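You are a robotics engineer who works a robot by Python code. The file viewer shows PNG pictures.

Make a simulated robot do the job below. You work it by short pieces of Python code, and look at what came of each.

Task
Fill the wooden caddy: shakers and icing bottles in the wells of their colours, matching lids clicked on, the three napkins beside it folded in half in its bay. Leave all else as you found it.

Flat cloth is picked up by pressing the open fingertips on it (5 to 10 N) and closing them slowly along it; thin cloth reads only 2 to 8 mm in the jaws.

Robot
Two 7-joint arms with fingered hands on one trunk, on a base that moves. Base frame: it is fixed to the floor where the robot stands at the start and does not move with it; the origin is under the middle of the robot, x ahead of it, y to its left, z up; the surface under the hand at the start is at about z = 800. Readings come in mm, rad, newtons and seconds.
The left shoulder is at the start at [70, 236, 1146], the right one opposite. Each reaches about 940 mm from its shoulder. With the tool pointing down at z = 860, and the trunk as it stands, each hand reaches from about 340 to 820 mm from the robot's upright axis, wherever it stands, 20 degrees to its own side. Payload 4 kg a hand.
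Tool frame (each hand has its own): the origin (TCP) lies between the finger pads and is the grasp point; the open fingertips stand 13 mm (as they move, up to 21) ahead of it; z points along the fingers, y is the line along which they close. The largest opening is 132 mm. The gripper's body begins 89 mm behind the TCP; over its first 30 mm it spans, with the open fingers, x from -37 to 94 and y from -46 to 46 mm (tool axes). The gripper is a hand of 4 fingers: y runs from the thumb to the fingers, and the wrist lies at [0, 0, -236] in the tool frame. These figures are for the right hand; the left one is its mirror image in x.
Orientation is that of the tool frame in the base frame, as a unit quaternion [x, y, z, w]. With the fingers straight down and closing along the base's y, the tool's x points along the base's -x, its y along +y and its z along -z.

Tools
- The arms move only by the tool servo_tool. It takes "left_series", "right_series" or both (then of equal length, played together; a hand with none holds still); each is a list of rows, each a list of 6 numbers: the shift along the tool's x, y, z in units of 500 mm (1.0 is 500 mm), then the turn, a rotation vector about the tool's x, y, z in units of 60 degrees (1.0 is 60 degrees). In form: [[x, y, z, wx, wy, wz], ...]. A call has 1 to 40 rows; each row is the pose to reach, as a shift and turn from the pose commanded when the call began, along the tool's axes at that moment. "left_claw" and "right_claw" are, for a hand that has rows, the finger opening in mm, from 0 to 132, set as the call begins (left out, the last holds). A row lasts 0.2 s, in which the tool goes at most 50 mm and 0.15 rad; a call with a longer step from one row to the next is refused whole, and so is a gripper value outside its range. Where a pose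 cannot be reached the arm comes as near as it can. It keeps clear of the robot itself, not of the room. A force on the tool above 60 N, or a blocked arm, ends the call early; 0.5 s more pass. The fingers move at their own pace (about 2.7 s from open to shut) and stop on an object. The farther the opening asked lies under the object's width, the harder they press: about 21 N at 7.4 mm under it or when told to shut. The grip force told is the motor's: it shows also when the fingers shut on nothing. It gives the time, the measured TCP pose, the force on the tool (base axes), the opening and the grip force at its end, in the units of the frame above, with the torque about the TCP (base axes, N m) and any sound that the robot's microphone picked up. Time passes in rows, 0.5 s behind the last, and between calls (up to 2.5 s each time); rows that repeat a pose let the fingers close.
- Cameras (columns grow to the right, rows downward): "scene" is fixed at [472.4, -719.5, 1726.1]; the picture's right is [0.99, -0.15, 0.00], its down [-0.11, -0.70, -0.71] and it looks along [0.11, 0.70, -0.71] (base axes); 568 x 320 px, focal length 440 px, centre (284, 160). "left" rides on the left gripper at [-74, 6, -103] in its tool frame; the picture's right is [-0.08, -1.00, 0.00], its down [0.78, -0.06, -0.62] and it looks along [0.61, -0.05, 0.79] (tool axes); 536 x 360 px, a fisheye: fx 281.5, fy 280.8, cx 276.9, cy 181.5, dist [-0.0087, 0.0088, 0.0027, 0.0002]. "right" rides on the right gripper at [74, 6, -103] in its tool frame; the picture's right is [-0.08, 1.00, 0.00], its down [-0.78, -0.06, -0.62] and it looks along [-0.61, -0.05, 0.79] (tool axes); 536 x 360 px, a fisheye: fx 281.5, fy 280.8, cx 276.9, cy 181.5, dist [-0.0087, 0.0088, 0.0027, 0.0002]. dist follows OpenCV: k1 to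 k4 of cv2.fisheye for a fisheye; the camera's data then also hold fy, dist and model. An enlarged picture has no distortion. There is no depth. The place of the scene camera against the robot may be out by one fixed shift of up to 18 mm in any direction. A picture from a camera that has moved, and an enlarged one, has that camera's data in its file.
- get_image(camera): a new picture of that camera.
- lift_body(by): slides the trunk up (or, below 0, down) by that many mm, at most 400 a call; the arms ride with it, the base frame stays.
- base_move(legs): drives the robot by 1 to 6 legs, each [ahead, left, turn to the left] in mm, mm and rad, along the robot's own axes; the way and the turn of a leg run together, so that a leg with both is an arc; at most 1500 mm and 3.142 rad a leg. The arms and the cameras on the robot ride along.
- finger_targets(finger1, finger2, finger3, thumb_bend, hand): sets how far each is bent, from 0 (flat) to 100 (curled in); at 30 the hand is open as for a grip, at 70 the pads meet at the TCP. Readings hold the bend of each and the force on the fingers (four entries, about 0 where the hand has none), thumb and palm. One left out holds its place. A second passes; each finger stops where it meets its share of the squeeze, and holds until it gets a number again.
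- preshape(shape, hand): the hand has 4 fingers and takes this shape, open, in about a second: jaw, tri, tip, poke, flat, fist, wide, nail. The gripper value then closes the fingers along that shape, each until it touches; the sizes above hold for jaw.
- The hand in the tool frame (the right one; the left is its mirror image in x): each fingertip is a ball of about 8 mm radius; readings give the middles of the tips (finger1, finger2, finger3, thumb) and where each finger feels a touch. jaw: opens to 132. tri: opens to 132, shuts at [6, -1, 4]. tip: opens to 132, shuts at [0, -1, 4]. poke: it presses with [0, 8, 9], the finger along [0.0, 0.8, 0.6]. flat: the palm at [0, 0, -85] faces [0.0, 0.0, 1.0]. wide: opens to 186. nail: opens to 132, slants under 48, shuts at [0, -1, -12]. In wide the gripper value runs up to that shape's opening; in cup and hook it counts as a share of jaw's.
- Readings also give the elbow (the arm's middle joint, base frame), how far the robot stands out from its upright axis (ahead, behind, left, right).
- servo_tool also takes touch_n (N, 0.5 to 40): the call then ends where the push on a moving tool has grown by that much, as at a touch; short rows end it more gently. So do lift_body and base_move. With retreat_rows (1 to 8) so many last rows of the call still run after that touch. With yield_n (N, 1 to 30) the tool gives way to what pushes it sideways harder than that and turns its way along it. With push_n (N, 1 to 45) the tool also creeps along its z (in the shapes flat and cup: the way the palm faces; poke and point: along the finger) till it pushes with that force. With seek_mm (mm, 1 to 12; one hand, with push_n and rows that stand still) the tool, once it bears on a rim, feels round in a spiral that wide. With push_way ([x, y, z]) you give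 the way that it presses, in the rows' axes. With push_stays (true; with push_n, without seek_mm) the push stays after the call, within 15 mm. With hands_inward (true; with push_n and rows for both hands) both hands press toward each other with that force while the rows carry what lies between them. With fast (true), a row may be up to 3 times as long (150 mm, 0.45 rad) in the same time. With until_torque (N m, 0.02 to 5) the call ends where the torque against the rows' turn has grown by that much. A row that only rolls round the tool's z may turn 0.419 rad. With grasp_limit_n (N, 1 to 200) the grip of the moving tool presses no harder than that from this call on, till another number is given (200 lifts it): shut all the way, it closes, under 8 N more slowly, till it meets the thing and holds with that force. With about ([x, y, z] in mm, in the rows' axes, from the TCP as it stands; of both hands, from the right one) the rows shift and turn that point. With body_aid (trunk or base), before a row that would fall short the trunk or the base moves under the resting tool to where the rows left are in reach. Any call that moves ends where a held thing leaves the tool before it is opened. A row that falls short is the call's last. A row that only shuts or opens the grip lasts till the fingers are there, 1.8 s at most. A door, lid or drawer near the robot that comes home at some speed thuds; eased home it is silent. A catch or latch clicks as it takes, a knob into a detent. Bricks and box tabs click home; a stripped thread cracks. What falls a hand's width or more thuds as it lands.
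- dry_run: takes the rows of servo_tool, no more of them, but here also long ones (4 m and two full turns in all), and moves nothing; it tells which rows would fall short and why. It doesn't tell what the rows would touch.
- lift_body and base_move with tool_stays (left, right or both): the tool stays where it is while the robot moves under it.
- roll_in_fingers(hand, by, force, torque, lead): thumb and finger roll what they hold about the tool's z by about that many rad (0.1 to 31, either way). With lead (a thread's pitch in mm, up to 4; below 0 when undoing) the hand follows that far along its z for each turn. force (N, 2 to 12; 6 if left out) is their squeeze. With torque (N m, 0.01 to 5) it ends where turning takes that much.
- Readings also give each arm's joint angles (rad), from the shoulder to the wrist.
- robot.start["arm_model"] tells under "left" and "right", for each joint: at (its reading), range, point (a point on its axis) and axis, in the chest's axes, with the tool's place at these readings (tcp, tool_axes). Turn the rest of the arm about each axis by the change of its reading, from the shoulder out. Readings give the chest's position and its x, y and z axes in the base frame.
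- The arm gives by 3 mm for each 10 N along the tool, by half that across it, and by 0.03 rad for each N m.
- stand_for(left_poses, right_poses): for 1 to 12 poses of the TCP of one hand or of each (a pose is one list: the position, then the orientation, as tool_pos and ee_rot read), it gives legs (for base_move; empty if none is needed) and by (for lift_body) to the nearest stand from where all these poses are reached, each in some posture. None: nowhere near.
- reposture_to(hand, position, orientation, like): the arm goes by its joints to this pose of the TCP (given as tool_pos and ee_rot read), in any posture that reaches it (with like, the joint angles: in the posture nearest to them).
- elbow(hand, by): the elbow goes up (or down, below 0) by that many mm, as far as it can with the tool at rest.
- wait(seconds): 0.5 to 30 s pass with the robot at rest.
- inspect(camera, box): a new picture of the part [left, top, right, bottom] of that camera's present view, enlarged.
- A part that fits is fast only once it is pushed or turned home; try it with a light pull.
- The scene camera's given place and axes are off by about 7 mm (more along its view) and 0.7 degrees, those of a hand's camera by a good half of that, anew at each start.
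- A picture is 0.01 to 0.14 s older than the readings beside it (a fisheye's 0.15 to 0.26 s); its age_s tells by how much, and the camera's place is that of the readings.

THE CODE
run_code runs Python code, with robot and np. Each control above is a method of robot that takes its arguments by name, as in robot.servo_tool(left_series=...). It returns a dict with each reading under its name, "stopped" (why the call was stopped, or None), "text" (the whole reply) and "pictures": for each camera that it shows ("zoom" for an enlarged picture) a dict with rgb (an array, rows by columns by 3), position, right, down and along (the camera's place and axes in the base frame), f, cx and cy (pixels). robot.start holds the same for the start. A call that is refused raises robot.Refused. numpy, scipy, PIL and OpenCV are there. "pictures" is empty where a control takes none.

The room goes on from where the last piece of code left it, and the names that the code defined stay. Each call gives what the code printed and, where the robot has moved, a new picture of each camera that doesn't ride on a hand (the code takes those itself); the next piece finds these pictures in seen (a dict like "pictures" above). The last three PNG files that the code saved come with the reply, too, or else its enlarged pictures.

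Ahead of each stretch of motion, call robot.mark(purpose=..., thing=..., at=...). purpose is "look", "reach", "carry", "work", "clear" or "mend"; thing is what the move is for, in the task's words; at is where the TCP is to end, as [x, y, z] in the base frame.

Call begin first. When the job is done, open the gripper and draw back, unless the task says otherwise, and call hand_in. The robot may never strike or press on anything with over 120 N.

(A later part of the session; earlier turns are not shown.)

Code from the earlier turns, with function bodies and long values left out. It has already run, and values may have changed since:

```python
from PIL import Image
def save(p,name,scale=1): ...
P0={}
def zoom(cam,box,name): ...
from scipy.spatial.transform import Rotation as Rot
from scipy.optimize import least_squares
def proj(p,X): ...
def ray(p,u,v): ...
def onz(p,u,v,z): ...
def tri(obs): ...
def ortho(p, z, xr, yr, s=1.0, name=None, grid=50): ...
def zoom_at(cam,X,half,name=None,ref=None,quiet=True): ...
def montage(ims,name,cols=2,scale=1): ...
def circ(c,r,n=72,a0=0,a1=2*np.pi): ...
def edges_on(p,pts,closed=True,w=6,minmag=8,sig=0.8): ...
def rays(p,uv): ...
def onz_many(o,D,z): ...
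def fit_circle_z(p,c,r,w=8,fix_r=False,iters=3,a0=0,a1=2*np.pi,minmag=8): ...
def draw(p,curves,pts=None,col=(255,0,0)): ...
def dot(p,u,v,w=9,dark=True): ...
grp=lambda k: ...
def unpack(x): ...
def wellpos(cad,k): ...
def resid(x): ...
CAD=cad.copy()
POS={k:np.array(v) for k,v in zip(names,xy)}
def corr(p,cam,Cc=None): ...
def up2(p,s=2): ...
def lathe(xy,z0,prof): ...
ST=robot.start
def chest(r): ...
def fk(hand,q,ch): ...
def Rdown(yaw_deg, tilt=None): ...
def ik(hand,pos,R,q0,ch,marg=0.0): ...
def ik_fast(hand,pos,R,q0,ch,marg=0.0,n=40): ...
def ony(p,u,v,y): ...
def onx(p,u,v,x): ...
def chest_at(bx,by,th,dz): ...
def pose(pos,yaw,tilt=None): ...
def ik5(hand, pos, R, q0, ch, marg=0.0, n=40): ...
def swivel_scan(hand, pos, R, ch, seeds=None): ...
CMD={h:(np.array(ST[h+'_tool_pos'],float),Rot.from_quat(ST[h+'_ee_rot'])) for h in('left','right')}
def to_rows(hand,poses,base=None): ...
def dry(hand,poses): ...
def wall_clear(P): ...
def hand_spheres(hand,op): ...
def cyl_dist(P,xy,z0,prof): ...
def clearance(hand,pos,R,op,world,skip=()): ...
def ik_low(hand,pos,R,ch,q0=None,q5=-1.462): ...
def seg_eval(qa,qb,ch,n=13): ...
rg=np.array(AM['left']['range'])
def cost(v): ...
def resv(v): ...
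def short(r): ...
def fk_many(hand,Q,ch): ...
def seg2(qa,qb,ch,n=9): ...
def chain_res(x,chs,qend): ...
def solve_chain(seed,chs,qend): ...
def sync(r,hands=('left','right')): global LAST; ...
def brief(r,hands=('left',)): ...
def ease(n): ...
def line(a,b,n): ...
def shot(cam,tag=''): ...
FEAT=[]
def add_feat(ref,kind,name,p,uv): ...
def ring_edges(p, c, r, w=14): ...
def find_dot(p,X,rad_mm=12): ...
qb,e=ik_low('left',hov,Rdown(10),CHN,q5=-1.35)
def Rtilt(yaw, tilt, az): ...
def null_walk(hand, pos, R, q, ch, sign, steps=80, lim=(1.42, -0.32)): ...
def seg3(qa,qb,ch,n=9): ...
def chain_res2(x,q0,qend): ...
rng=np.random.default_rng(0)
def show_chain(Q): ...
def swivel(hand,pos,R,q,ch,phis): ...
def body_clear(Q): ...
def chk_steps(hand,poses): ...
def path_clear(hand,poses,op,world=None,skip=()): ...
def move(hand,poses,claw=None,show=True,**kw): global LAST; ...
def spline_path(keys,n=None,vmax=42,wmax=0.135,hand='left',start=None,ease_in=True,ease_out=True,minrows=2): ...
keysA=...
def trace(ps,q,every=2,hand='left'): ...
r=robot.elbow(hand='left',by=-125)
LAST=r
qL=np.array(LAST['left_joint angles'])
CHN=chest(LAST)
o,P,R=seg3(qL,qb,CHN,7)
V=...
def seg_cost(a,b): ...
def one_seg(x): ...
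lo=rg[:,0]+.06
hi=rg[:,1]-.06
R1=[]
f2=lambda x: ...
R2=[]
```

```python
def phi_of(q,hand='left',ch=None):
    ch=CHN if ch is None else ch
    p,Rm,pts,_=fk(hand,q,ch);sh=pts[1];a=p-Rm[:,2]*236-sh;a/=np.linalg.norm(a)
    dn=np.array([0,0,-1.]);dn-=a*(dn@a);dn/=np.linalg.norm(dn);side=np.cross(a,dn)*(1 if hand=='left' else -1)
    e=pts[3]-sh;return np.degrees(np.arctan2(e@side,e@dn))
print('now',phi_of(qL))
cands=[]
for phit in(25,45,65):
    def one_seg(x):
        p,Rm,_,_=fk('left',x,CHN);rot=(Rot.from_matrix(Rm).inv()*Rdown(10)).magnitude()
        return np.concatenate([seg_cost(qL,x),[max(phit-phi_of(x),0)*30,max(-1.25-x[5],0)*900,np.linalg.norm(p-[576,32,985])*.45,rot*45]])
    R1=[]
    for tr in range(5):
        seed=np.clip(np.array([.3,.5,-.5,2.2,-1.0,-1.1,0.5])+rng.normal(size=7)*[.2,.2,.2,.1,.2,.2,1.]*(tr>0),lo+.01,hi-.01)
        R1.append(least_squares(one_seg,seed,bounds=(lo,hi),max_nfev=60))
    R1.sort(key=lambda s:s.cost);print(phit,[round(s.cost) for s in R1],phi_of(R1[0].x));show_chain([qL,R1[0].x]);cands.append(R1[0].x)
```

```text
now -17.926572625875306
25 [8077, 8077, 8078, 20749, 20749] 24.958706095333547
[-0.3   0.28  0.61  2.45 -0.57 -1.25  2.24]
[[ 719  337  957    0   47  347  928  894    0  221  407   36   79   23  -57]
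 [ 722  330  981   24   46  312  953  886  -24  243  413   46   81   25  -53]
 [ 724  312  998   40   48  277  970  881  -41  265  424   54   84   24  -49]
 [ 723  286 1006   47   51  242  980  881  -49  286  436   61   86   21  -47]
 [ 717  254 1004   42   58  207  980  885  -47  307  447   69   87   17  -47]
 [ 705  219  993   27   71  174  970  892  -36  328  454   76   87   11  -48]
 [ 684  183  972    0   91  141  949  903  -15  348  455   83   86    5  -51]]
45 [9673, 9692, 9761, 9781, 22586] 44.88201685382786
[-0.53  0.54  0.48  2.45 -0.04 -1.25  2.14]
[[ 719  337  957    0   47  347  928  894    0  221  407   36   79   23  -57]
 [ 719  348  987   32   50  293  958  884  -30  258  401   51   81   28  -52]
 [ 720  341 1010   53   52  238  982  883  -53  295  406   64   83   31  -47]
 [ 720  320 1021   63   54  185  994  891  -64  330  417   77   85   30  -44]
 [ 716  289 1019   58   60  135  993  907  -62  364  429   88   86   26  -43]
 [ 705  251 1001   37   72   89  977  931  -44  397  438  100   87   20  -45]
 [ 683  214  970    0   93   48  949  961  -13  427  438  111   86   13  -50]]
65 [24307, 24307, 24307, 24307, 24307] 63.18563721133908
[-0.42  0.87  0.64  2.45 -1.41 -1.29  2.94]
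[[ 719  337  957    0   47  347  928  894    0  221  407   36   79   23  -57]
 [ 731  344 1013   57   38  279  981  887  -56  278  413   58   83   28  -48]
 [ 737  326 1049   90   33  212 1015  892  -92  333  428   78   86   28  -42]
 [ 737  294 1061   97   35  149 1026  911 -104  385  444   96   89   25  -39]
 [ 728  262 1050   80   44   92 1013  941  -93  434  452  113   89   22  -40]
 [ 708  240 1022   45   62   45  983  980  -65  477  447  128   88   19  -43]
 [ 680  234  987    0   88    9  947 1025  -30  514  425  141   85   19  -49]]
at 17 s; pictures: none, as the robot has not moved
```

```python
def wrist_az(q):
    p,Rm,pts,_=fk('left',q,CHN);a=CHN[1].T@(p-Rm[:,2]*236-pts[1]);return np.degrees(np.arctan2(a[1],a[0]))
cands=[]
for phit,azt in((20,15),(40,15),(40,0),(60,5)):
    def one_seg(x):
        p,Rm,_,_=fk('left',x,CHN);rot=(Rot.from_matrix(Rm).inv()*Rdown(10)).magnitude()
        return np.concatenate([seg_cost(qL,x),[max(phit-phi_of(x),0)*30,max(wrist_az(x)-azt,0)*30,max(-1.2-x[5],0)*900,np.linalg.norm(p-[576,32,985])*.45,rot*45]])
    R1=[]
    for tr in range(5):
        seed=np.clip(np.array([.1,.4,-.5,2.2,-1.0,-1.1,1.5])+rng.normal(size=7)*[.2,.2,.2,.1,.2,.2,1.]*(tr>0),lo+.01,hi-.01)
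        R1.append(least_squares(one_seg,seed,bounds=(lo,hi),max_nfev=60))
    R1.sort(key=lambda s:s.cost);x=R1[0].x;print(phit,azt,[round(s.cost) for s in R1],phi_of(x),wrist_az(x));show_chain([qL,x]);cands.append(x)
```

```text
20 15 [14683, 14683, 14685, 14688, 33868] 19.687198423130518 15.925154434921877
[-0.2   0.28  0.17  2.45  0.04 -1.21  2.84]
[[ 719  337  957    0   47  347  928  894    0  221  407   36   79   23  -57]
 [ 736  307  995   39   37  317  972  887  -38  242  437   46   84   21  -50]
 [ 747  264 1021   65   33  287  993  883  -64  263  468   53   88   17  -45]
 [ 748  211 1034   74   36  257  997  882  -77  282  496   60   91    9  -41]
 [ 739  153 1033   66   49  228  989  883  -76  301  517   66   92    0  -40]
 [ 718   95 1020   41   72  199  971  887  -63  320  529   73   91  -10  -41]
 [ 684   39  996    0  107  170  945  894  -39  338  528   79   87  -22  -44]]
40 15 [24798, 24894, 25016, 25046, 25723] 39.21003060931941 17.13086441753118
[-0.27  0.6   0.09  2.45  0.09 -1.23  2.88]
[[ 719  337  957    0   47  347  928  894    0  221  407   36   79   23  -57]
 [ 740  318 1011   57   34  300  987  887  -54  260  434   52   84   24  -48]
 [ 753  279 1048   94   27  253 1023  887  -91  298  466   65   89   20  -41]
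 [ 757  225 1065  108   27  207 1032  892 -108  335  496   78   92   13  -36]
 [ 748  164 1059   97   39  163 1020  904 -102  370  519   90   93    4  -35]
 [ 724  105 1032   60   64  122  988  921  -75  403  529  102   92   -7  -39]
 [ 684   54  988    0  106   85  940  942  -31  434  520  113   87  -17  -46]]
40 0 [61789, 61789, 61789, 61789, 61789] 38.05042347311626 3.031156897244966
[-0.09  0.63 -0.29  2.45  0.4  -1.23  2.94]
[[ 719  337  957    0   47  347  928  894    0  221  407   36   79   23  -57]
 [ 754  292 1029   81   21  306 1006  890  -72  261  460   52   87   20  -45]
 [ 771  224 1076  133   11  266 1046  891 -119  299  509   66   93   11  -36]
 [ 769  144 1095  150   17  226 1056  897 -138  335  547   78   95    0  -31]
 [ 746   64 1083  132   41  187 1038  906 -126  369  569   90   94  -13  -31]
 [ 705   -4 1045   80   85  150  995  920  -88  402  568  102   89  -26  -36]
 [ 645  -51  986    0  149  114  936  938  -29  433  540  112   81  -36  -46]]
60 5 [83560, 83560, 83560, 83560, 117161] 57.4693909622496 10.619887730303384
[-0.18  0.92 -0.14  2.45  0.01 -1.3   2.94]
[[ 719  337  957    0   47  347  928  894    0  221  407   36   79   23  -57]
 [ 752  310 1039   88   22  288 1013  891  -82  278  449   58   87   23  -44]
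 [ 770  254 1093  146   10  231 1071  897 -136  333  493   78   92   17  -34]
 [ 772  182 1114  166   12  176 1086  913 -157  384  531   96   95    8  -29]
 [ 755  109 1097  145   29  125 1064  938 -140  431  554  112   95   -4  -30]
 [ 720   50 1048   87   64   81 1010  971  -91  474  554  127   92  -14  -38]
 [ 667   18  977    0  116   44  936 1011  -20  510  524  139   84  -21  -49]]
at 17 s; pictures: none, as the robot has not moved
```

```python
x=cands[0].copy();x[6]=2.3
show_chain([qL,x])
p,Rm,_,_=fk('left',x,CHN);RX=Rot.from_matrix(Rm);print(p,Rm.round(2))
w=swivel('left',p,RX,x,CHN,140);print(np.column_stack([w,wall_clear(w[:,8:11])-52]))
save_cmd=CMD['left'];CMD['left']=(p,RX)
for nm,k in{'direct':[(np.array([576.,32,985]),Rdown(10))],'right':[(np.array([640.,-70,1000]),Rtilt(10,55,-60)),(np.array([576.,32,985]),Rdown(10))]}.items():
    ps=spline_path(k);print(nm,len(ps));_=trace(ps,x,2)
    if nm=='direct': print('after elbow');_=trace(ps,w[np.argmin(abs(w[:,10]-1290)),1:8],2)
CMD['left']=save_cmd
```

```text
[-0.2   0.28  0.17  2.45  0.04 -1.21  2.3 ]
[[ 719  337  957    0   47  347  928  894    0  221  407   36   79   23  -57]
 [ 736  307  995   39   35  317  969  887  -38  242  437   46   84   21  -50]
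 [ 747  264 1021   65   30  287  999  883  -64  263  468   53   88   17  -45]
 [ 748  211 1034   74   32  257 1006  882  -77  282  496   60   91    9  -41]
 [ 739  154 1033   66   43  228 1000  883  -76  301  517   66   92    0  -40]
 [ 718   95 1020   41   65  199  981  887  -63  320  529   73   91  -10  -41]
 [ 684   39  996    0   99  170  953  894  -39  338  528   79   87  -22  -44]]
[684.24  38.55 995.87] [[-0.49  0.05  0.87]
 [-0.29  0.93 -0.22]
 [-0.82 -0.36 -0.44]]
[[  19.69   -0.2     0.28    0.17    2.45    0.04   -1.21    2.3   239.44  263.41  894.11  173.4 ]
 [  29.69   -0.23    0.45    0.14    2.45   -0.     -1.21    2.51  261.7   310.25  915.33  127.96]
 [  39.69   -0.25    0.61    0.11    2.45   -0.04   -1.21    2.71  286.39  351.42  944.22   88.34]
 [  49.69   -0.26    0.78    0.08    2.45   -0.08   -1.21    2.92  312.69  385.69  979.89   55.73]
 [  59.69   -0.27    0.94    0.04    2.45   -0.12   -1.21    3.12  339.76  412.03 1021.25   31.1 ]
 [  69.69   -0.26    1.11   -0.02    2.45   -0.15   -1.21    3.32  366.74  429.65 1067.04   15.18]
 [  79.69   -0.21    1.27   -0.11    2.45   -0.17   -1.2     3.52  392.78  438.06 1115.91    8.41]
 [  89.69    0.01    1.43   -0.38    2.45   -0.18   -1.2     3.7   417.07  437.09 1166.75   10.91]
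 [  99.69    1.69    1.5    -2.1     2.45   -0.21   -1.2     3.9   438.58  426.77 1216.42   22.59]
 [ 109.69    2.37    1.35   -2.83    2.45   -0.2    -1.19    4.06  457.43  407.08 1265.73   43.46]
 [ 119.69    2.48    1.19   -2.99    2.45   -0.19   -1.19    4.23  472.11  379.43 1311.65   72.04]
 [ 129.69    2.5     1.02   -3.06    2.45   -0.18   -1.19    4.4   483.04  343.51 1353.58  108.64]
 [ 139.69    2.5     0.86   -3.12    2.45   -0.17   -1.18    4.56  489.33  301.27 1389.77  151.29]]
direct 10
1 [678.  38. 995.] [-0.12  0.1   0.27  2.47 -0.15 -1.32  2.25] 0 [229. 199. 880.]
3 [653.  37. 993.] [ 0.08 -0.04  0.31  2.47 -0.17 -1.74  2.1 ] 0 [266. 125. 882.]
5 [628.  35. 990.] [ 0.15  0.08  0.21  2.43  0.   -2.01  2.07] 16 [304. 145. 888.]
7 [603.  34. 988.] [ 0.08  0.04  0.2   2.43  0.   -2.01  2.07] 70 [279. 146. 882.]
9 [581.  32. 985.] [ 0.01  0.01  0.2   2.42  0.   -2.01  2.08] 117 [253. 147. 879.]
10 [576.  32. 985.] [-0.    0.    0.2   2.42  0.   -2.01  2.08] 128 [247. 147. 878.]
after elbow
1 [678.  38. 995.] [-0.1   0.09  0.35  2.46 -0.43 -1.32  2.47] 0 [235. 195. 879.]
3 [653.  37. 993.] [ 0.16 -0.21  0.46  2.47 -0.46 -1.75  2.15] 0 [257.  64. 892.]
5 [628.  35. 990.] [ 0.15  0.08  0.21  2.43  0.   -2.01  2.07] 16 [304. 145. 888.]
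7 [603.  34. 988.] [ 0.08  0.04  0.2   2.43  0.   -2.01  2.07] 70 [279. 146. 882.]
9 [581.  32. 985.] [ 0.01  0.01  0.2   2.42  0.   -2.01  2.08] 117 [253. 147. 879.]
10 [576.  32. 985.] [-0.    0.    0.2   2.42  0.   -2.01  2.08] 128 [247. 147. 878.]
right 15
1 [681.  23. 997.] [-0.07 -0.05  0.38  2.45 -0.41 -1.27  2.34] 0 [219. 150. 877.]
3 [667. -28. 999.] [ 0.16 -0.4   0.32  2.42  0.37 -1.52  1.4 ] 0 [225.   6. 911.]
5 [ 653.  -61. 1000.] [ 0.29 -0.4   0.36  2.36  0.57 -1.77  1.3 ] 0 [259. -13. 924.]
7 [ 638.  -70. 1000.] [ 0.38 -0.36  0.44  2.3   0.63 -2.01  1.31] 0 [289. -14. 930.]
9 [622. -62. 998.] [ 0.35 -0.4   0.43  2.32  0.05 -2.01  1.82] 22 [275. -20. 931.]
11 [605. -40. 995.] [ 0.17 -0.13  0.16  2.35  0.19 -2.01  1.97] 63 [272.  77. 891.]
13 [587.  -1. 989.] [ 0.09 -0.08  0.19  2.39 -0.   -2.01  2.09] 104 [260. 106. 883.]
15 [576.  32. 985.] [-0.    0.    0.2   2.42  0.   -2.01  2.08] 128 [247. 147. 878.]
at 17 s; pictures: none, as the robot has not moved
```

```python
def two_seg(x,phit):
    a,b=x[:7],x[7:]
    p,Rm,_,_=fk('left',b,CHN);rot=(Rot.from_matrix(Rm).inv()*Rdown(10)).magnitude()
    return np.concatenate([seg_cost(qL,a),seg_cost(a,b),[max(phit-phi_of(b),0)*30,max(-0.9-b[5],0)*900,max(b[4]+.6,0)*600,np.linalg.norm(p-[576,32,985])*.45,rot*45]])
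C2=[]
for phit in(70,90):
    R1=[]
    for tr in range(6):
        seed=np.clip(np.array([-.1,.25,0,2.4,-.3,-1.3,1.5, 1.,.8,-1.3,2.0,-1.2,-.8,0.])+rng.normal(size=14)*np.tile([.2,.2,.2,.1,.3,.2,.8],2)*(tr>0),np.tile(lo,2)+.01,np.tile(hi,2)-.01)
        R1.append(least_squares(two_seg,seed,args=(phit,),bounds=(np.tile(lo,2),np.tile(hi,2)),max_nfev=70))
    R1.sort(key=lambda s:s.cost);x=R1[0].x;print(phit,[round(s.cost) for s in R1],phi_of(x[:7]),phi_of(x[7:]));show_chain([qL,x[:7],x[7:]]);C2.append(x)
```

```text
70 [9246, 14752, 14951, 14981, 15284, 15704] 30.468759779584044 69.79860376040787
[-0.14  0.43  0.55  2.45 -1.25 -1.67  2.55]
[[ 719  337  957    0   47  347  928  894    0  221  407   36   79   23  -57]
 [ 728  313  988   30   39  310  958  888  -31  252  426   49   81   21  -55]
 [ 728  286 1005   45   40  273  974  886  -48  282  440   60   81   21  -55]
 [ 720  260 1010   45   48  237  978  888  -53  312  447   70   80   23  -55]
 [ 707  240 1006   35   62  201  972  894  -49  341  446   80   80   26  -55]
 [ 691  225  998   19   80  166  962  903  -41  368  439   90   80   30  -52]
 [ 672  217  988    0  100  134  950  916  -31  395  428   99   81   33  -48]]
[ 0.02  1.1   0.16  2.34 -1.28 -0.9   2.94]
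[[ 672  217  988    0  100  134  950  916   -4  395  428   99   81   33  -48]
 [ 694  179 1001   20   80  114  963  934  -17  427  465  110   87   20  -45]
 [ 707  144 1008   30   67   95  971  956  -24  456  494  121   89    7  -45]
 [ 713  113 1009   32   61   78  973  981  -26  483  515  130   89   -4  -46]
 [ 713   89 1005   26   60   62  969 1009  -21  508  527  139   86  -13  -50]
 [ 708   74  996   15   63   48  961 1039  -12  529  531  146   81  -20  -55]
 [ 701   67  984    0   69   36  949 1072    0  547  528  152   75  -24  -62]]
90 [17164, 17164, 17164, 17164, 17164, 17164] 58.23847147962588 89.67196042327822
[-0.34  0.77  0.35  2.45 -1.41 -1.95  1.66]
[[ 719  337  957    0   47  347  928  894    0  221  407   36   79   23  -57]
 [ 726  314  991   34   36  288  955  887  -34  271  425   56   79   23  -57]
 [ 720  290 1003   45   39  230  962  890  -46  319  432   73   76   27  -59]
 [ 705  274 1002   39   53  174  957  902  -45  366  427   89   73   36  -58]
 [ 685  267  997   25   73  123  952  924  -40  409  413  104   73   46  -51]
 [ 665  265  996   10   95   77  953  952  -39  449  397  118   76   52  -38]
 [ 647  260  999    0  118   39  951  987  -42  485  385  131   84   50  -23]]
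[ 0.56  1.36 -0.5   2.45 -1.41 -0.9  -0.18]
[[ 647  260  999    0  118   39  951  987   -5  485  385  131   84   50  -23]
 [ 675  189 1003   20   99   46  950 1004  -10  505  444  138   91   29  -28]
 [ 688  130 1008   28   94   50  953 1029  -15  523  485  144   94   11  -33]
 [ 690   87 1010   27   98   52  962 1060  -17  538  509  149   92   -4  -38]
 [ 687   64 1008   22   94   50  962 1095  -14  552  518  154   88  -13  -45]
 [ 680   59 1002   17   95   44  953 1132   -8  563  514  158   83  -18  -54]
 [ 671   71  994    0  100   35  949 1168    0  572  501  161   76  -17  -63]]
at 17 s; pictures: none, as the robot has not moved
```

```python
def untilt_yaw(Rm):
    z=Rm[:,2];ax=np.cross(z,[0,0,-1.]);a=np.arctan2(np.linalg.norm(ax),-z[2]);R0=Rot.from_rotvec(ax/(np.linalg.norm(ax)+1e-12)*a).as_matrix()@Rm
    return np.degrees(np.arctan2(-R0[0,1],R0[1,1]))
save_cmd=CMD['left']
for x in C2:
    b=x[7:].copy();p,Rm,_,_=fk('left',b,CHN);y0=untilt_yaw(Rm);print('yaw at end',y0,'via',untilt_yaw(fk('left',x[:7],CHN)[1]))
    CMD['left']=(p,Rot.from_matrix(Rm))
    ps=spline_path([(np.array([576.,32,985]),Rdown(10))]);Q=trace(ps,b,1)
    print('wall',(wall_clear(fk_many('left',Q,CHN)[2])-52).round())
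CMD['left']=save_cmd
```

```text
yaw at end -62.12432123297805 via -25.501034445145397
1 [695.  66. 984.] [ 0.08  0.96  0.19  2.34 -1.47 -0.94  3.  ] 8 [ 404.  382. 1035.]
2 [685.  63. 984.] [ 0.03  0.88  0.26  2.34 -1.47 -0.96  3.  ] 32 [ 387.  374. 1012.]
3 [674.  60. 984.] [-0.01  0.78  0.31  2.35 -1.47 -1.    3.  ] 57 [369. 361. 986.]
4 [663.  57. 984.] [-0.04  0.66  0.34  2.36 -1.47 -1.08  3.  ] 80 [347. 340. 958.]
5 [653.  54. 984.] [-0.05  0.51  0.35  2.38 -1.47 -1.23  3.  ] 101 [321. 304. 927.]
6 [642.  51. 984.] [ 0.14  0.21  0.15  2.38  0.   -2.01  1.51] 23 [325. 185. 895.]
7 [631.  48. 984.] [ 0.11  0.08  0.24  2.39 -0.2  -2.01  1.66] 44 [295. 151. 886.]
8 [621.  45. 985.] [ 0.09  0.05  0.24  2.39 -0.2  -2.01  1.76] 61 [284. 148. 883.]
9 [610.  42. 985.] [ 0.07  0.12  0.17  2.39 -0.04 -2.01  1.82] 77 [291. 170. 885.]
10 [599.  39. 985.] [ 0.05  0.11  0.17  2.4   0.   -2.01  1.89] 94 [280. 170. 883.]
11 [589.  36. 985.] [ 0.03  0.06  0.18  2.41  0.   -2.01  1.98] 110 [266. 161. 880.]
12 [580.  33. 985.] [ 0.01  0.02  0.19  2.42  0.   -2.01  2.05] 122 [254. 152. 879.]
13 [576.  32. 985.] [-0.    0.    0.2   2.42  0.   -2.01  2.08] 128 [247. 147. 878.]
wall [ 65.  72.  84. 104. 138. 257. 289. 292. 270. 269. 278. 286. 290.]
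yaw at end 92.42250913259419 via -107.51704671127375
1 [667.  69. 993.] [ 0.56  1.39 -0.49  2.45 -1.37 -0.84 -0.25] 0 [ 445.  417. 1175.]
2 [660.  66. 993.] [ 0.55  1.43 -0.47  2.45 -1.33 -0.73 -0.39] 0 [ 440.  423. 1187.]
3 [652.  63. 992.] [ 0.57  1.44 -0.45  2.44 -1.34 -0.61 -0.5 ] 0 [ 439.  424. 1192.]
4 [645.  60. 991.] [ 0.61  1.42 -0.44  2.42 -1.38 -0.51 -0.61] 0 [ 442.  421. 1190.]
5 [637.  57. 991.] [ 0.66  1.39 -0.43  2.39 -1.46 -0.42 -0.71] 0 [ 449.  414. 1183.]
6 [630.  54. 990.] [ 0.9   1.4  -0.67  2.36 -1.47 -0.32 -0.8 ] 0 [ 456.  410. 1196.]
7 [622.  51. 989.] [ 1.22  1.39 -0.99  2.33 -1.47 -0.23 -0.88] 0 [ 464.  404. 1212.]
8 [615.  48. 989.] [ 1.52  1.37 -1.3   2.3  -1.47 -0.14 -0.97] 0 [ 473.  395. 1229.]
9 [607.  45. 988.] [ 1.74  1.33 -1.54  2.26 -1.47 -0.05 -1.05] 0 [ 482.  384. 1247.]
10 [600.  42. 987.] [ 1.9   1.27 -1.71  2.23 -1.47  0.02 -1.13] 0 [ 491.  370. 1264.]
11 [592.  39. 987.] [ 1.99  1.2  -1.83  2.19 -1.47  0.1  -1.22] 0 [ 500.  354. 1282.]
12 [585.  36. 986.] [ 2.06  1.13 -1.92  2.15 -1.47  0.17 -1.3 ] 0 [ 508.  336. 1299.]
13 [579.  33. 985.] [ 2.09  1.07 -1.98  2.12 -1.47  0.22 -1.37] 0 [ 514.  319. 1312.]
14 [576.  32. 985.] [ 2.11  1.03 -2.    2.11 -1.47  0.25 -1.4 ] 0 [ 517.  310. 1318.]
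wall [ 33.  27.  25.  28.  36.  41.  47.  57.  68.  82.  99. 118. 135. 144.]
at 17 s; pictures: none, as the robot has not moved
```

```python
def seg_cost(a,b,elw=55):
    o,P,R=seg3(a,b,CHN)
    dR=np.linalg.norm(Rot.from_matrix(R[1:]@R[:-1].transpose(0,2,1)).as_rotvec(),axis=1)
    low=np.where(P[:,1]>280,905,950)
    return np.concatenate([np.linalg.norm(np.diff(P,axis=0),axis=1)*1.,dR*100,o[:,0]*.3,np.maximum(o[:,0]-130,0)*3,np.maximum(42-o[:,1],0)*6,np.maximum(elw-o[:,2],0)*6,np.maximum(low-o[:,3],0)*4,np.maximum(885-o[:,4],0)*4,np.maximum(o[:,5]-22,0)*5,np.maximum(20-o[:,8],0)*5,np.maximum(330-o[:,7],0)*3])
lo[6]=-2.8;hi[6]=2.8
def optn(f,seed,n,tries=6,args=()):
    R1=[]
    for tr in range(tries):
        s0=np.clip(np.array(seed)+rng.normal(size=7*n)*np.tile([.2,.2,.2,.1,.3,.2,.8],n)*(tr>0),np.tile(lo,n)+.01,np.tile(hi,n)-.01)
        R1.append(least_squares(f,s0,args=args,bounds=(np.tile(lo,n),np.tile(hi,n)),max_nfev=70))
    R1.sort(key=lambda s:s.cost);print([round(s.cost) for s in R1]);return R1[0].x
x2=optn(two_seg,C2[1],2,args=(105,));show_chain([qL,x2[:7],x2[7:]])
qb2,_=ik_low('left',np.array([576.,32,985]),Rdown(10),CHN,q5=-1.38)
f3=lambda x:np.concatenate([seg_cost(qL,x[:7]),seg_cost(x[:7],x[7:]),seg_cost(x[7:],qb2)])
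x3=optn(f3,C2[1],2);show_chain([qL,x3[:7],x3[7:],qb2])
```

```text
[31294, 31294, 31294, 31294, 31296, 31297]
[-0.26  0.75  0.29  2.45 -1.41 -1.95  2.37]
[[ 719  337  957    0   47  347  928  894    0  221  407   36   79   23  -57]
 [ 730  308  995   38   35  292  962  888  -38  270  431   55   79   22  -57]
 [ 726  278 1010   51   37  237  973  891  -53  317  443   72   77   25  -58]
 [ 712  256 1010   45   51  184  968  902  -53  362  442   88   75   33  -57]
 [ 693  245 1004   30   70  135  959  921  -47  405  431  103   75   42  -50]
 [ 673  241 1001   13   92   91  953  947  -44  444  416  116   79   48  -38]
 [ 654  235 1002    0  115   53  949  979  -45  479  403  129   86   46  -23]]
[ 1.68  1.22 -1.72  2.45 -1.41 -0.91  0.51]
[[ 654  235 1002    0  115   53  949  979   -7  479  403  129   86   46  -23]
 [ 679   99 1017   29  105   89  968  993  -22  491  493  133   96   12  -27]
 [ 673   -2 1034   47  118  116  994 1030  -40  502  539  137   95  -16  -28]
 [ 658  -57 1038   87  137  130  990 1083  -44  514  554  141   89  -32  -32]
 [ 650  -66 1028   91  135  130  983 1141  -33  527  552  145   83  -37  -41]
 [ 654  -37 1012   57  125  118  968 1195  -17  539  540  150   80  -32  -51]
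 [ 659   18  995    0  115   95  948 1237    0  552  517  154   76  -21  -62]]
[21708, 21708, 21708, 21708, 22669, 24094]
[-0.3   0.71  0.38  2.45 -1.41 -1.95  1.97]
[[ 719  337  957    0   47  347  928  894    0  221  407   36   79   23  -57]
 [ 726  313  989   32   37  293  955  887  -32  267  425   55   79   22  -58]
 [ 720  289 1001   42   41  238  962  889  -44  312  432   70   76   26  -60]
 [ 705  273 1001   37   55  186  957  899  -44  356  427   86   73   35  -59]
 [ 685  266  997   24   73  137  951  917  -40  397  414  100   72   45  -52]
 [ 666  265  998    9   94   93  950  941  -41  435  398  113   75   52  -40]
 [ 649  260 1003    0  114   55  955  971  -46  470  386  125   82   51  -24]]
[ 0.81  1.3  -0.53  2.22 -1.41 -0.49  0.31]
[[ 649  260 1003    0  114   55  955  971    0  470  386  125   82   51  -24]
 [ 691  177 1002   23   84   66  961  988    1  491  464  133   91   27  -33]
 [ 713  106 1007   27   66   73  973 1016   -4  510  519  140   91    4  -40]
 [ 720   55 1012   23   67   77  985 1051   -9  527  551  146   87  -13  -48]
 [ 719   27 1015   18   69   75  987 1092  -12  542  564  151   79  -24  -57]
 [ 713   22 1017   16   65   67  983 1133  -15  556  562  155   69  -29  -66]
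 [ 703   33 1021    0   67   55  985 1171  -19  566  547  159   58  -31  -75]]
[ 2.22  1.   -2.16  2.12 -1.38  0.28 -1.39]
[[ 703   33 1021    0   67   55  985 1171  -36  566  547  159   58  -31  -75]
 [ 669   -8 1002   42   97   76  966 1179  -17  558  539  156   44  -36  -82]
 [ 636  -35  988   69  130   98  954 1197   -3  550  524  153   31  -37  -88]
 [ 607  -44  978   78  163  117  948 1224    7  540  504  150   19  -32  -93]
 [ 587  -34  973   68  161  132  949 1258   12  531  482  147   11  -23  -97]
 [ 578   -8  975   41  150  141  956 1297   10  522  460  144    5  -12  -99]
 [ 576   32  985    0  138  144  971 1339    0  514  438  141    0    0 -100]]
at 17 s; pictures: none, as the robot has not moved
```

```python
qA,qB=x2[:7],x2[7:]
save_cmd=CMD['left'];p,Rm,_,_=fk('left',qB,CHN);CMD['left']=(p,Rot.from_matrix(Rm));print(untilt_yaw(Rm))
Q=trace(spline_path([(np.array([576.,32,975]),Rdown(10))]),qB,3);print('wall',(wall_clear(fk_many('left',Q,CHN)[2])-52).round());CMD['left']=save_cmd
def repost(hand,q):
    p,Rm,_,_=fk(hand,q,chest(LAST))
    r=robot.reposture_to(hand=hand,position=[float(v) for v in p],orientation=[float(v) for v in Rot.from_matrix(Rm).as_quat()],like=[float(v) for v in q])
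    sync(r,(hand,));CMD[hand]=(p,Rot.from_matrix(Rm));brief(r,(hand,));print('asked',p,q,'elbow',r[hand+'_elbow']);return r
robot.mark(purpose='reach',thing='blue shaker',at=[654,235,1002])
try: r=repost('left',qA)
except robot.Refused as e: print('refused',e)
```

```text
111.3940668305127
1 [656.  18. 994.] [ 1.68  1.27 -1.71  2.46 -1.34 -0.87  0.36] 0 [ 495.  368. 1236.]
4 [639.  21. 990.] [ 1.7   1.42 -1.66  2.44 -1.18 -0.57 -0.22] 0 [ 461.  407. 1234.]
7 [622.  24. 986.] [ 1.75  1.42 -1.63  2.37 -1.24 -0.29 -0.59] 0 [ 460.  407. 1239.]
10 [605.  27. 982.] [ 1.78  1.33 -1.62  2.27 -1.37 -0.06 -0.91] 0 [ 480.  385. 1248.]
13 [588.  30. 978.] [ 1.91  1.19 -1.77  2.17 -1.47  0.11 -1.21] 0 [ 506.  348. 1274.]
16 [576.  32. 975.] [ 2.06  1.04 -1.98  2.11 -1.47  0.22 -1.41] 0 [ 519.  310. 1310.]
wall [ 85.  64.  52.  44.  41.  41.  44.  49.  57.  67.  78.  92. 106. 122. 137. 144.]
t=19.3 stop=None
 left pos=[ 653.9  235.3 1001.5] yaw=-82.0 zax=[0.858, 0.457, -0.236] F=[-1.8 -0.2 -0.8] M=[ 0.06 -0.16 -0.08] op=59.4 grip=0.1 q=[-0.39  0.98  0.24  2.48 -1.1  -1.92  2.34]
asked [ 654.15  235.27 1001.72] [-0.26  0.75  0.29  2.45 -1.41 -1.95  2.37] elbow [330.0, 430.1, 1039.0]
at 19 s; pictures: scene
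```

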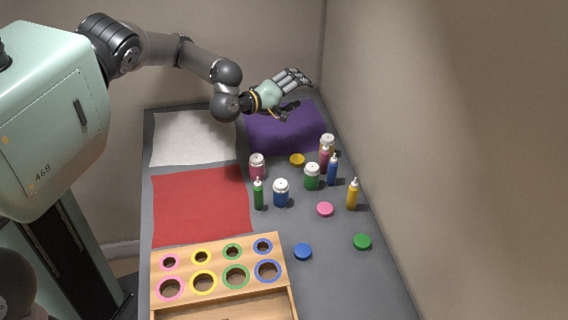

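```python
qL=np.array(LAST['left_joint angles']);CHN=chest(LAST);print(phi_of(qL))
show_chain([qL,qB])
lo2=lo.copy();hi2=hi.copy();lo2[4]=-1.15;hi2[3]=2.3
def one(b,phit):
    p,Rm,_,_=fk('left',b,CHN);rot=(Rot.from_matrix(Rm).inv()*Rdown(10)).magnitude()
    o,_,_=seg3(qL,b,CHN,25)
    return np.concatenate([seg_cost(qL,b,elw=0),np.maximum(np.minimum(o[0,2]+np.arange(25)*5,70)-o[:,2],0)*8,[max(phit-phi_of(b),0)*30,max(-0.9-b[5],0)*900,max(b[4]+.6,0)*600,np.linalg.norm(p-[576,32,985])*.45,rot*45]])
for phit in(100,112):
    R1=[least_squares(one,np.clip(qB+rng.normal(size=7)*[.2,.2,.2,.1,.2,.2,.8]*(t>0),lo2+.01,hi2-.01),args=(phit,),bounds=(lo2,hi2),max_nfev=70) for t in range(6)]
    R1.sort(key=lambda s:s.cost);print([round(s.cost) for s in R1],phi_of(R1[0].x));show_chain([qL,R1[0].x])
    globals()['qB%d'%phit]=R1[0].x
zoom('scene',[100,0,330,130],'s_el')
```

```text
69.43669060703641
[ 1.68  1.22 -1.72  2.45 -1.41 -0.91  0.51]
[[ 651  237 1004    0  119    8  952 1039  -10  527  399  146   86   46  -23]
 [ 670  123 1001   15  112   44  953 1039   -7  530  474  146   94   16  -30]
 [ 668   32 1007   16  117   74  967 1061  -13  532  518  147   94   -9  -33]
 [ 658  -23 1010   45  139   95  971 1098  -16  535  537  148   89  -27  -38]
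 [ 651  -41 1007   62  136  106  968 1145  -13  540  540  150   83  -33  -45]
 [ 652  -25 1000   44  126  105  957 1193   -6  545  533  152   79  -31  -53]
 [ 659   19  994    0  115   94  948 1236    0  552  517  154   76  -21  -62]]
[19253, 19253, 19253, 19253, 19253, 19253] 99.49622775064081
[ 1.53  1.31 -1.59  2.3  -1.15 -0.9   0.19]
[[ 651  237 1004    0  119    8  952 1039  -10  527  399  146   86   46  -23]
 [ 677  137  997    3  102   39  950 1043   -3  532  473  147   93   20  -31]
 [ 687   57 1000   15   96   64  961 1066   -6  538  522  149   94   -1  -35]
 [ 691    7 1003   29  102   80  964 1102   -8  543  550  151   91  -16  -39]
 [ 695  -12 1002   41   93   86  964 1144   -8  550  564  153   86  -23  -45]
 [ 704   -3  999   30   77   82  955 1186   -4  556  567  156   82  -23  -52]
 [ 712   25  994    0   62   70  948 1220    0  563  560  158   77  -20  -60]]
[22572, 26345, 26345, 26345, 26345, 26345] 111.10783566386088
[ 2.14  1.25 -2.35  2.3  -0.81 -0.91  2.8 ]
[[ 651  237 1004    0  119    8  952 1039  -11  527  399  146   86   46  -23]
 [ 673  104  993   19  107   52  944 1040    0  529  485  146   93   15  -33]
 [ 672    3  999   49  112   87  951 1072   -6  531  537  147   93  -11  -36]
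 [ 669  -52 1002   85  113  108  954 1123   -9  535  561  148   88  -27  -39]
 [ 677  -61  999   88  102  112  952 1183   -6  541  573  150   84  -32  -44]
 [ 697  -33  995   54   79   99  949 1237   -2  549  576  153   81  -29  -50]
 [ 719   17  993    0   55   75  949 1277    0  558  570  156   79  -23  -57]]
s_el (320, 568, 3) {'position': array([ 472.4, -719.5, 1726.1]), 'right': array([ 0.99, -0.15,  0.  ]), 'down': array([-0.11, -0.7 , -0.71]), 'along': array([ 0.11,  0.7 , -0.71]), 'f': 1082.1, 'cx': 453.8, 'cy': 393.8, 'age_s': 0.078}
at 19 s; pictures: s_el.png
```

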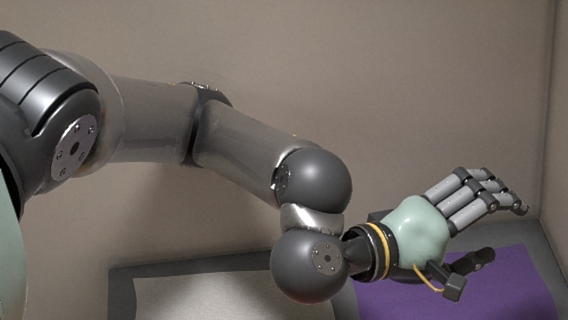

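```python
robot.mark(purpose='reach',thing='blue shaker',at=[712,25,994])
try: r=repost('left',qB100)
except robot.Refused as e: print('refused',e)
qL=np.array(LAST['left_joint angles']);CHN=chest(LAST);print(phi_of(qL))
ps=spline_path([(np.array([590.,32,975]),Rtilt(10,5,-15)),(np.array([576.,32,935]),Rdown(10))]);print(len(ps),path_clear('left',ps,60),short(dry('left',ps)))
Q=trace(ps,qL,3);print('wall',(wall_clear(fk_many('left',Q,CHN)[2])-52).round())
print(short(dry('left',ps+[(np.array([300.,-210,900]),Rdown(20))])))
```

```text
t=24.0 stop=None
 left pos=[713.   25.7 993.4] yaw=129.0 zax=[0.772, -0.194, -0.606] F=[-4.3 -2.4  1. ] M=[ 0.24 -0.3   0.45] op=59.4 grip=0.0 q=[ 1.51  1.32 -1.55  2.31 -1.17 -0.91  0.2 ]
asked [712.34  25.1  994.4 ] [ 1.53  1.31 -1.59  2.3  -1.15 -0.9   0.19] elbow [487.0, 380.1, 1217.8]
99.03965058533235
17 (np.float64(42.5563826173972), 'bS') every row is in reach
1 [711.  26. 994.] [ 1.51  1.34 -1.55  2.3  -1.12 -0.86  0.08] 0 [ 481.  387. 1219.]
4 [695.  28. 994.] [ 1.55  1.42 -1.52  2.28 -1.09 -0.56 -0.38] 0 [ 460.  408. 1225.]
7 [673.  30. 992.] [ 1.61  1.41 -1.49  2.23 -1.21 -0.31 -0.71] 0 [ 463.  405. 1230.]
10 [645.  31. 988.] [ 1.66  1.33 -1.48  2.18 -1.38 -0.12 -1.  ] 0 [ 482.  385. 1238.]
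13 [614.  32. 982.] [ 1.89  1.2  -1.74  2.14 -1.47  0.03 -1.24] 0 [ 504.  351. 1269.]
16 [581.  32. 951.] [ 1.99  1.06 -1.96  2.12 -1.44  0.13 -1.4 ] 0 [ 523.  312. 1294.]
17 [576.  32. 935.] [ 1.96  1.05 -1.98  2.1  -1.41  0.13 -1.41] 0 [ 526.  308. 1288.]
wall [ 65.  54.  46.  42.  41.  42.  46.  51.  58.  68.  78.  90. 102. 117. 133. 142. 147.]
every row is in reach
at 24 s; pictures: scene
```

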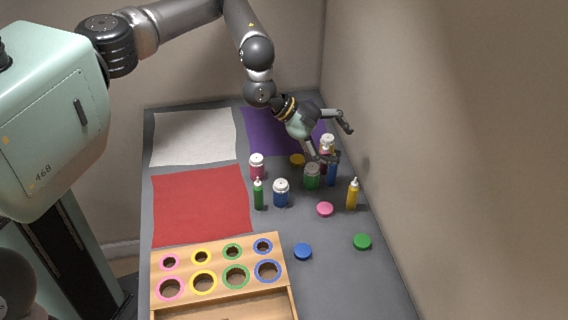

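```python
ps=spline_path([(np.array([600.,31,975]),Rtilt(180,8,-15)),(np.array([576.,32,925]),Rdown(188))]);print(len(ps),path_clear('left',ps,60,skip=('bS',)),short(dry('left',ps)))
Q=trace(ps,qL,0);print('wall',(wall_clear(fk_many('left',Q,CHN)[2])-52).round())
robot.mark(purpose='reach',thing='blue shaker',at=[576,32,925])
r=move('left',ps);print(r['left_elbow'],r['chest position'],r['left_fingertips'])
H1=shot('left','hov_bS');save(H1,'m1.png',2)
```

```text
13 (np.float64(35.54519222480399), 'gB') every row is in reach
wall [ 85. 107. 124. 136. 144. 148. 149. 147. 144. 138. 136. 144. 148.]
t=27.1 stop=None
 left pos=[575.8  32.  925. ] yaw=-171.9 zax=[0.004, 0.0, -1.0] F=[-3.3 -2.4  1.8] M=[ 0.36 -0.56  0.  ] op=59.4 grip=0.1 q=[ 2.12  1.   -2.22  2.13 -1.27  0.14  1.73]
  left joints allow a turn about the tool's z of: [4.712, -1.222]
[521.9, 303.1, 1317.0] [42.3, -12.4, 1224.6] [[-23.6, 38.3, 4.0], [0.3, 38.1, 5.1], [22.9, 38.2, 5.0], [0.3, -38.8, 3.8]]
at 27 s; pictures: scene, m1.png
```

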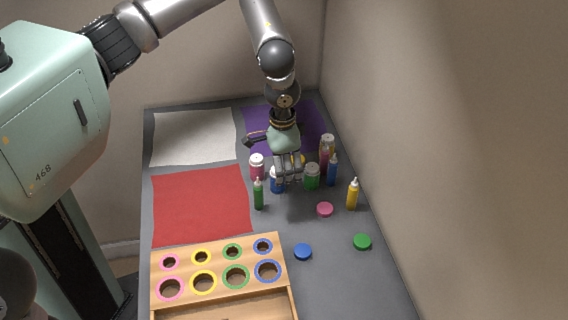

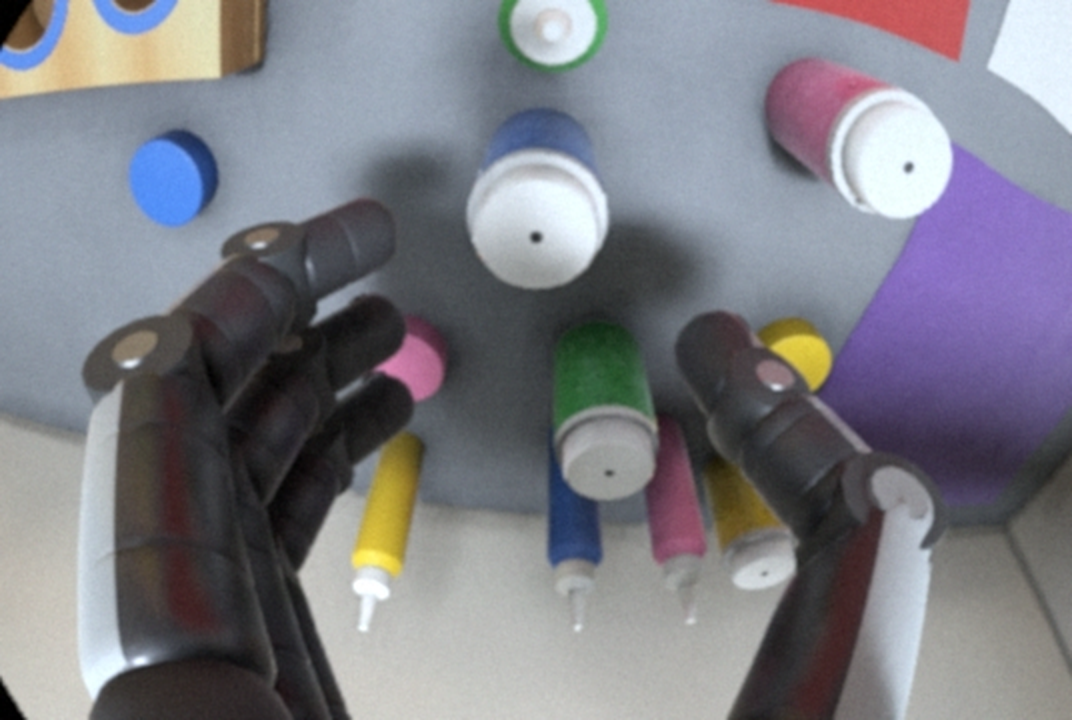

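```python
def tool_ray(p,u,v):
    tp,Rt=p['tool'];return Rt.inv().apply(p['position']-tp),Rt.inv().apply(ray(p,u,v))
for n,u,v,x in[('f dist',260/2,238/2,-32),('f mid',133/2,348/2,-32),('t dist',775/2,373/2,-10),('t mid',895/2,488/2,-10)]:
    o,d=tool_ray(H1,u,v);print(n,o+d*(x-o[0])/d[0])
for n,u,v,x in[('open f dist',161/2,249/2,-32),('open f mid',111/2,354/2,-32),('t dist',884/2,380/2,-10),('t mid',895/2,487/2,-10)]:
    p=dict(P0['left']);p['tool']=(np.array(ST['left_tool_pos']),Rot.from_quat(ST['left_ee_rot']));o,d=tool_ray(p,u,v);print(n,o+d*(x-o[0])/d[0])
ims=[]
for k in['pS','bS','gS','yS']:
    X=np.array([*POS[k],881.5]);q=zoom_at('left',X,36,None,H1);b=find_dot(q,X,14)
    if b: uv=b[0];print(k,onz(q,*uv,881.5),POS[k]);add_feat(H1,'pt',k,q,uv);ims.append(draw(q,[],[uv]))
    else: print(k,'none');ims.append(q)
for k in['bW','bw']:
    c,r=wellpos(CAD,k);q=zoom_at('left',c,40,None,H1);o=ring_edges(q,c+[-2,3,0],r,w=16)
    if o: print(k,o[0],round(o[1],2),o[3],c);add_feat(H1,'ring',k,q,o[2][::3]);ims.append(draw(q,[circ(o[0],o[1])],o[2]))
montage(ims,'m1.png',cols=3,scale=.7)
tp,Rt=H1['tool'];tips=np.array(LAST['left_fingertips'])
q=up2(H1);cv=[]
for t,rr in zip(tips,(8,8,8,10)):
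    c=Rt.apply(t)+tp;d=c-H1['position'];d/=np.linalg.norm(d);e1=np.cross(d,[0,0,1]);e1/=np.linalg.norm(e1);e2=np.cross(d,e1)
    cv.append(np.array([c+rr*(np.cos(a)*e1+np.sin(a)*e2) for a in np.linspace(0,6.3,40)]))
Image.fromarray(draw(q,cv)).save('m2.png')
```

```text
f dist [-32.    56.17 -17.78]
f mid [-32.    62.   -51.86]
t dist [-10.   -43.71 -19.93]
t mid [-10.   -58.66 -50.64]
open f dist [-32.    77.69 -20.44]
open f mid [-32.    65.76 -52.61]
t dist [-10.   -72.43 -19.01]
t mid [-10.   -59.6  -49.63]
pS [518.1 129.2 881.5] [524.46 128.27]
bS none
gS [665.4   74.96 881.5 ] [669.14  75.35]
yS [733.31 185.23 881.5 ] [735.3  183.85]
bW [ 511.43 -197.56  843.19] 28.52 0.24166666666666667 [ 516.92 -198.72  843.19]
at 28 s; pictures: m1.png, m2.png
```

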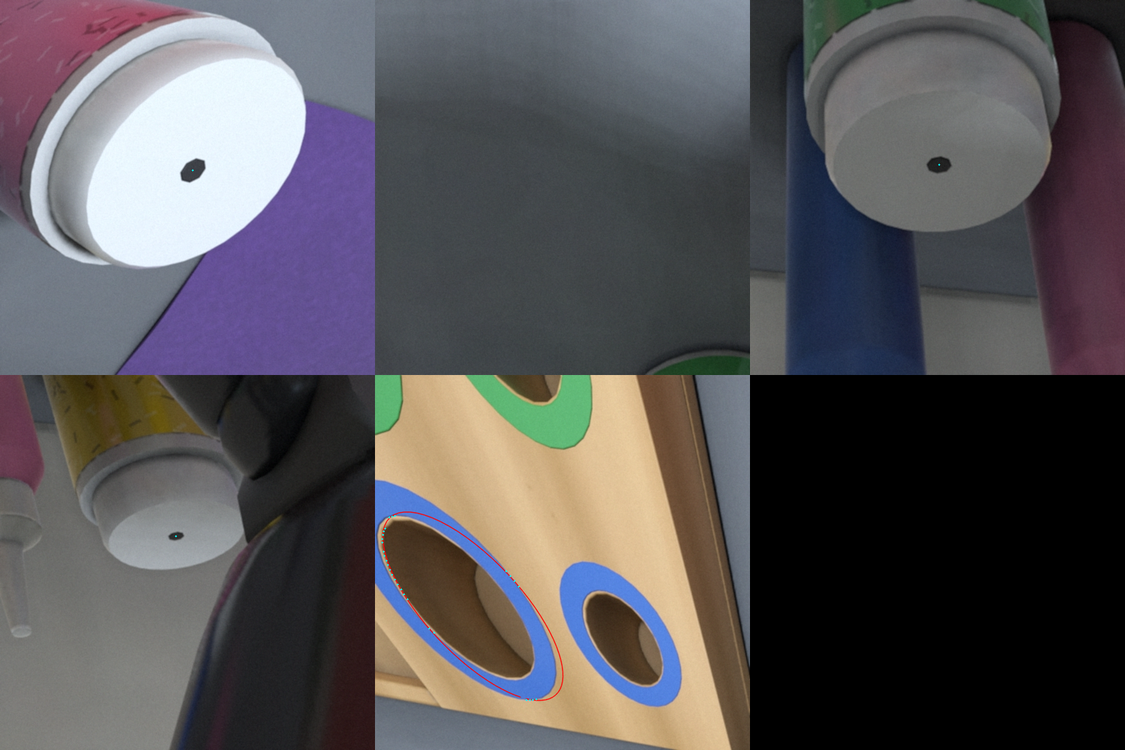

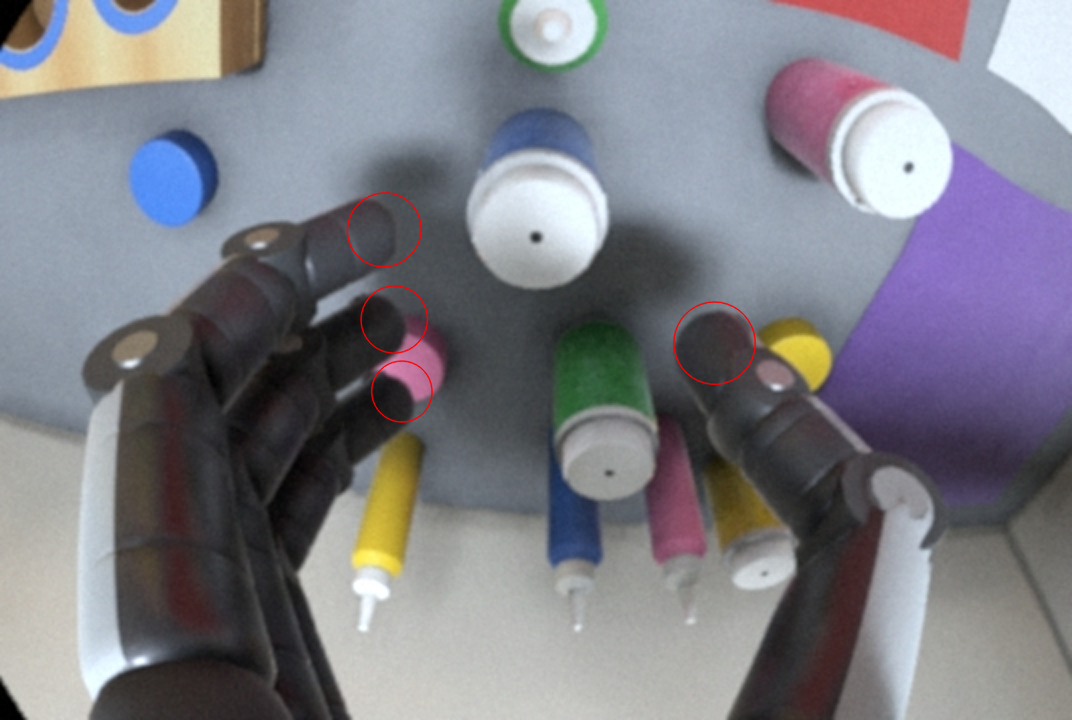

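```python
H1b=shot('left','hov_bS');print(proj(H1b,[*POS['bS'],881.5]))
a=zoom('left',[228,50,310,150],'t1');b=zoom('left',[232,82,304,154],'t2');c=zoom('scene',[235,150,335,215],'t3')
montage([H1b,a,b,c],'m1.png',cols=2)
FEAT[:]=[f for f in FEAT if not(f['shot']=='hov_bS' and f['kind']=='ring')]
```

```text
[[269.67 127.24]]
t1 (536, 536, 3) {'position': array([ 503.4,   15.3, 1028. ]), 'right': array([-0.22,  0.98, -0.  ]), 'down': array([0.77, 0.17, 0.62]), 'along': array([ 0.6 ,  0.13, -0.79]), 'f': 1340.8, 'cx': 309.3, 'cy': 687.0, 'age_s': 0.183}
t2 (536, 536, 3) {'position': array([ 503.4,   15.3, 1028. ]), 'right': array([-0.22,  0.98, -0.  ]), 'down': array([0.77, 0.17, 0.62]), 'along': array([ 0.6 ,  0.13, -0.79]), 'f': 1945.8, 'cx': 333.5, 'cy': 727.4, 'age_s': 0.183}
t3 (320, 568, 3) {'position': array([ 472.4, -719.5, 1726.1]), 'right': array([ 0.99, -0.15,  0.  ]), 'down': array([-0.11, -0.7 , -0.71]), 'along': array([ 0.11,  0.7 , -0.71]), 'f': 2164.2, 'cx': 279.1, 'cy': 49.2, 'age_s': 0.084}
at 28 s; pictures: t2.png, t3.png, m1.png
```

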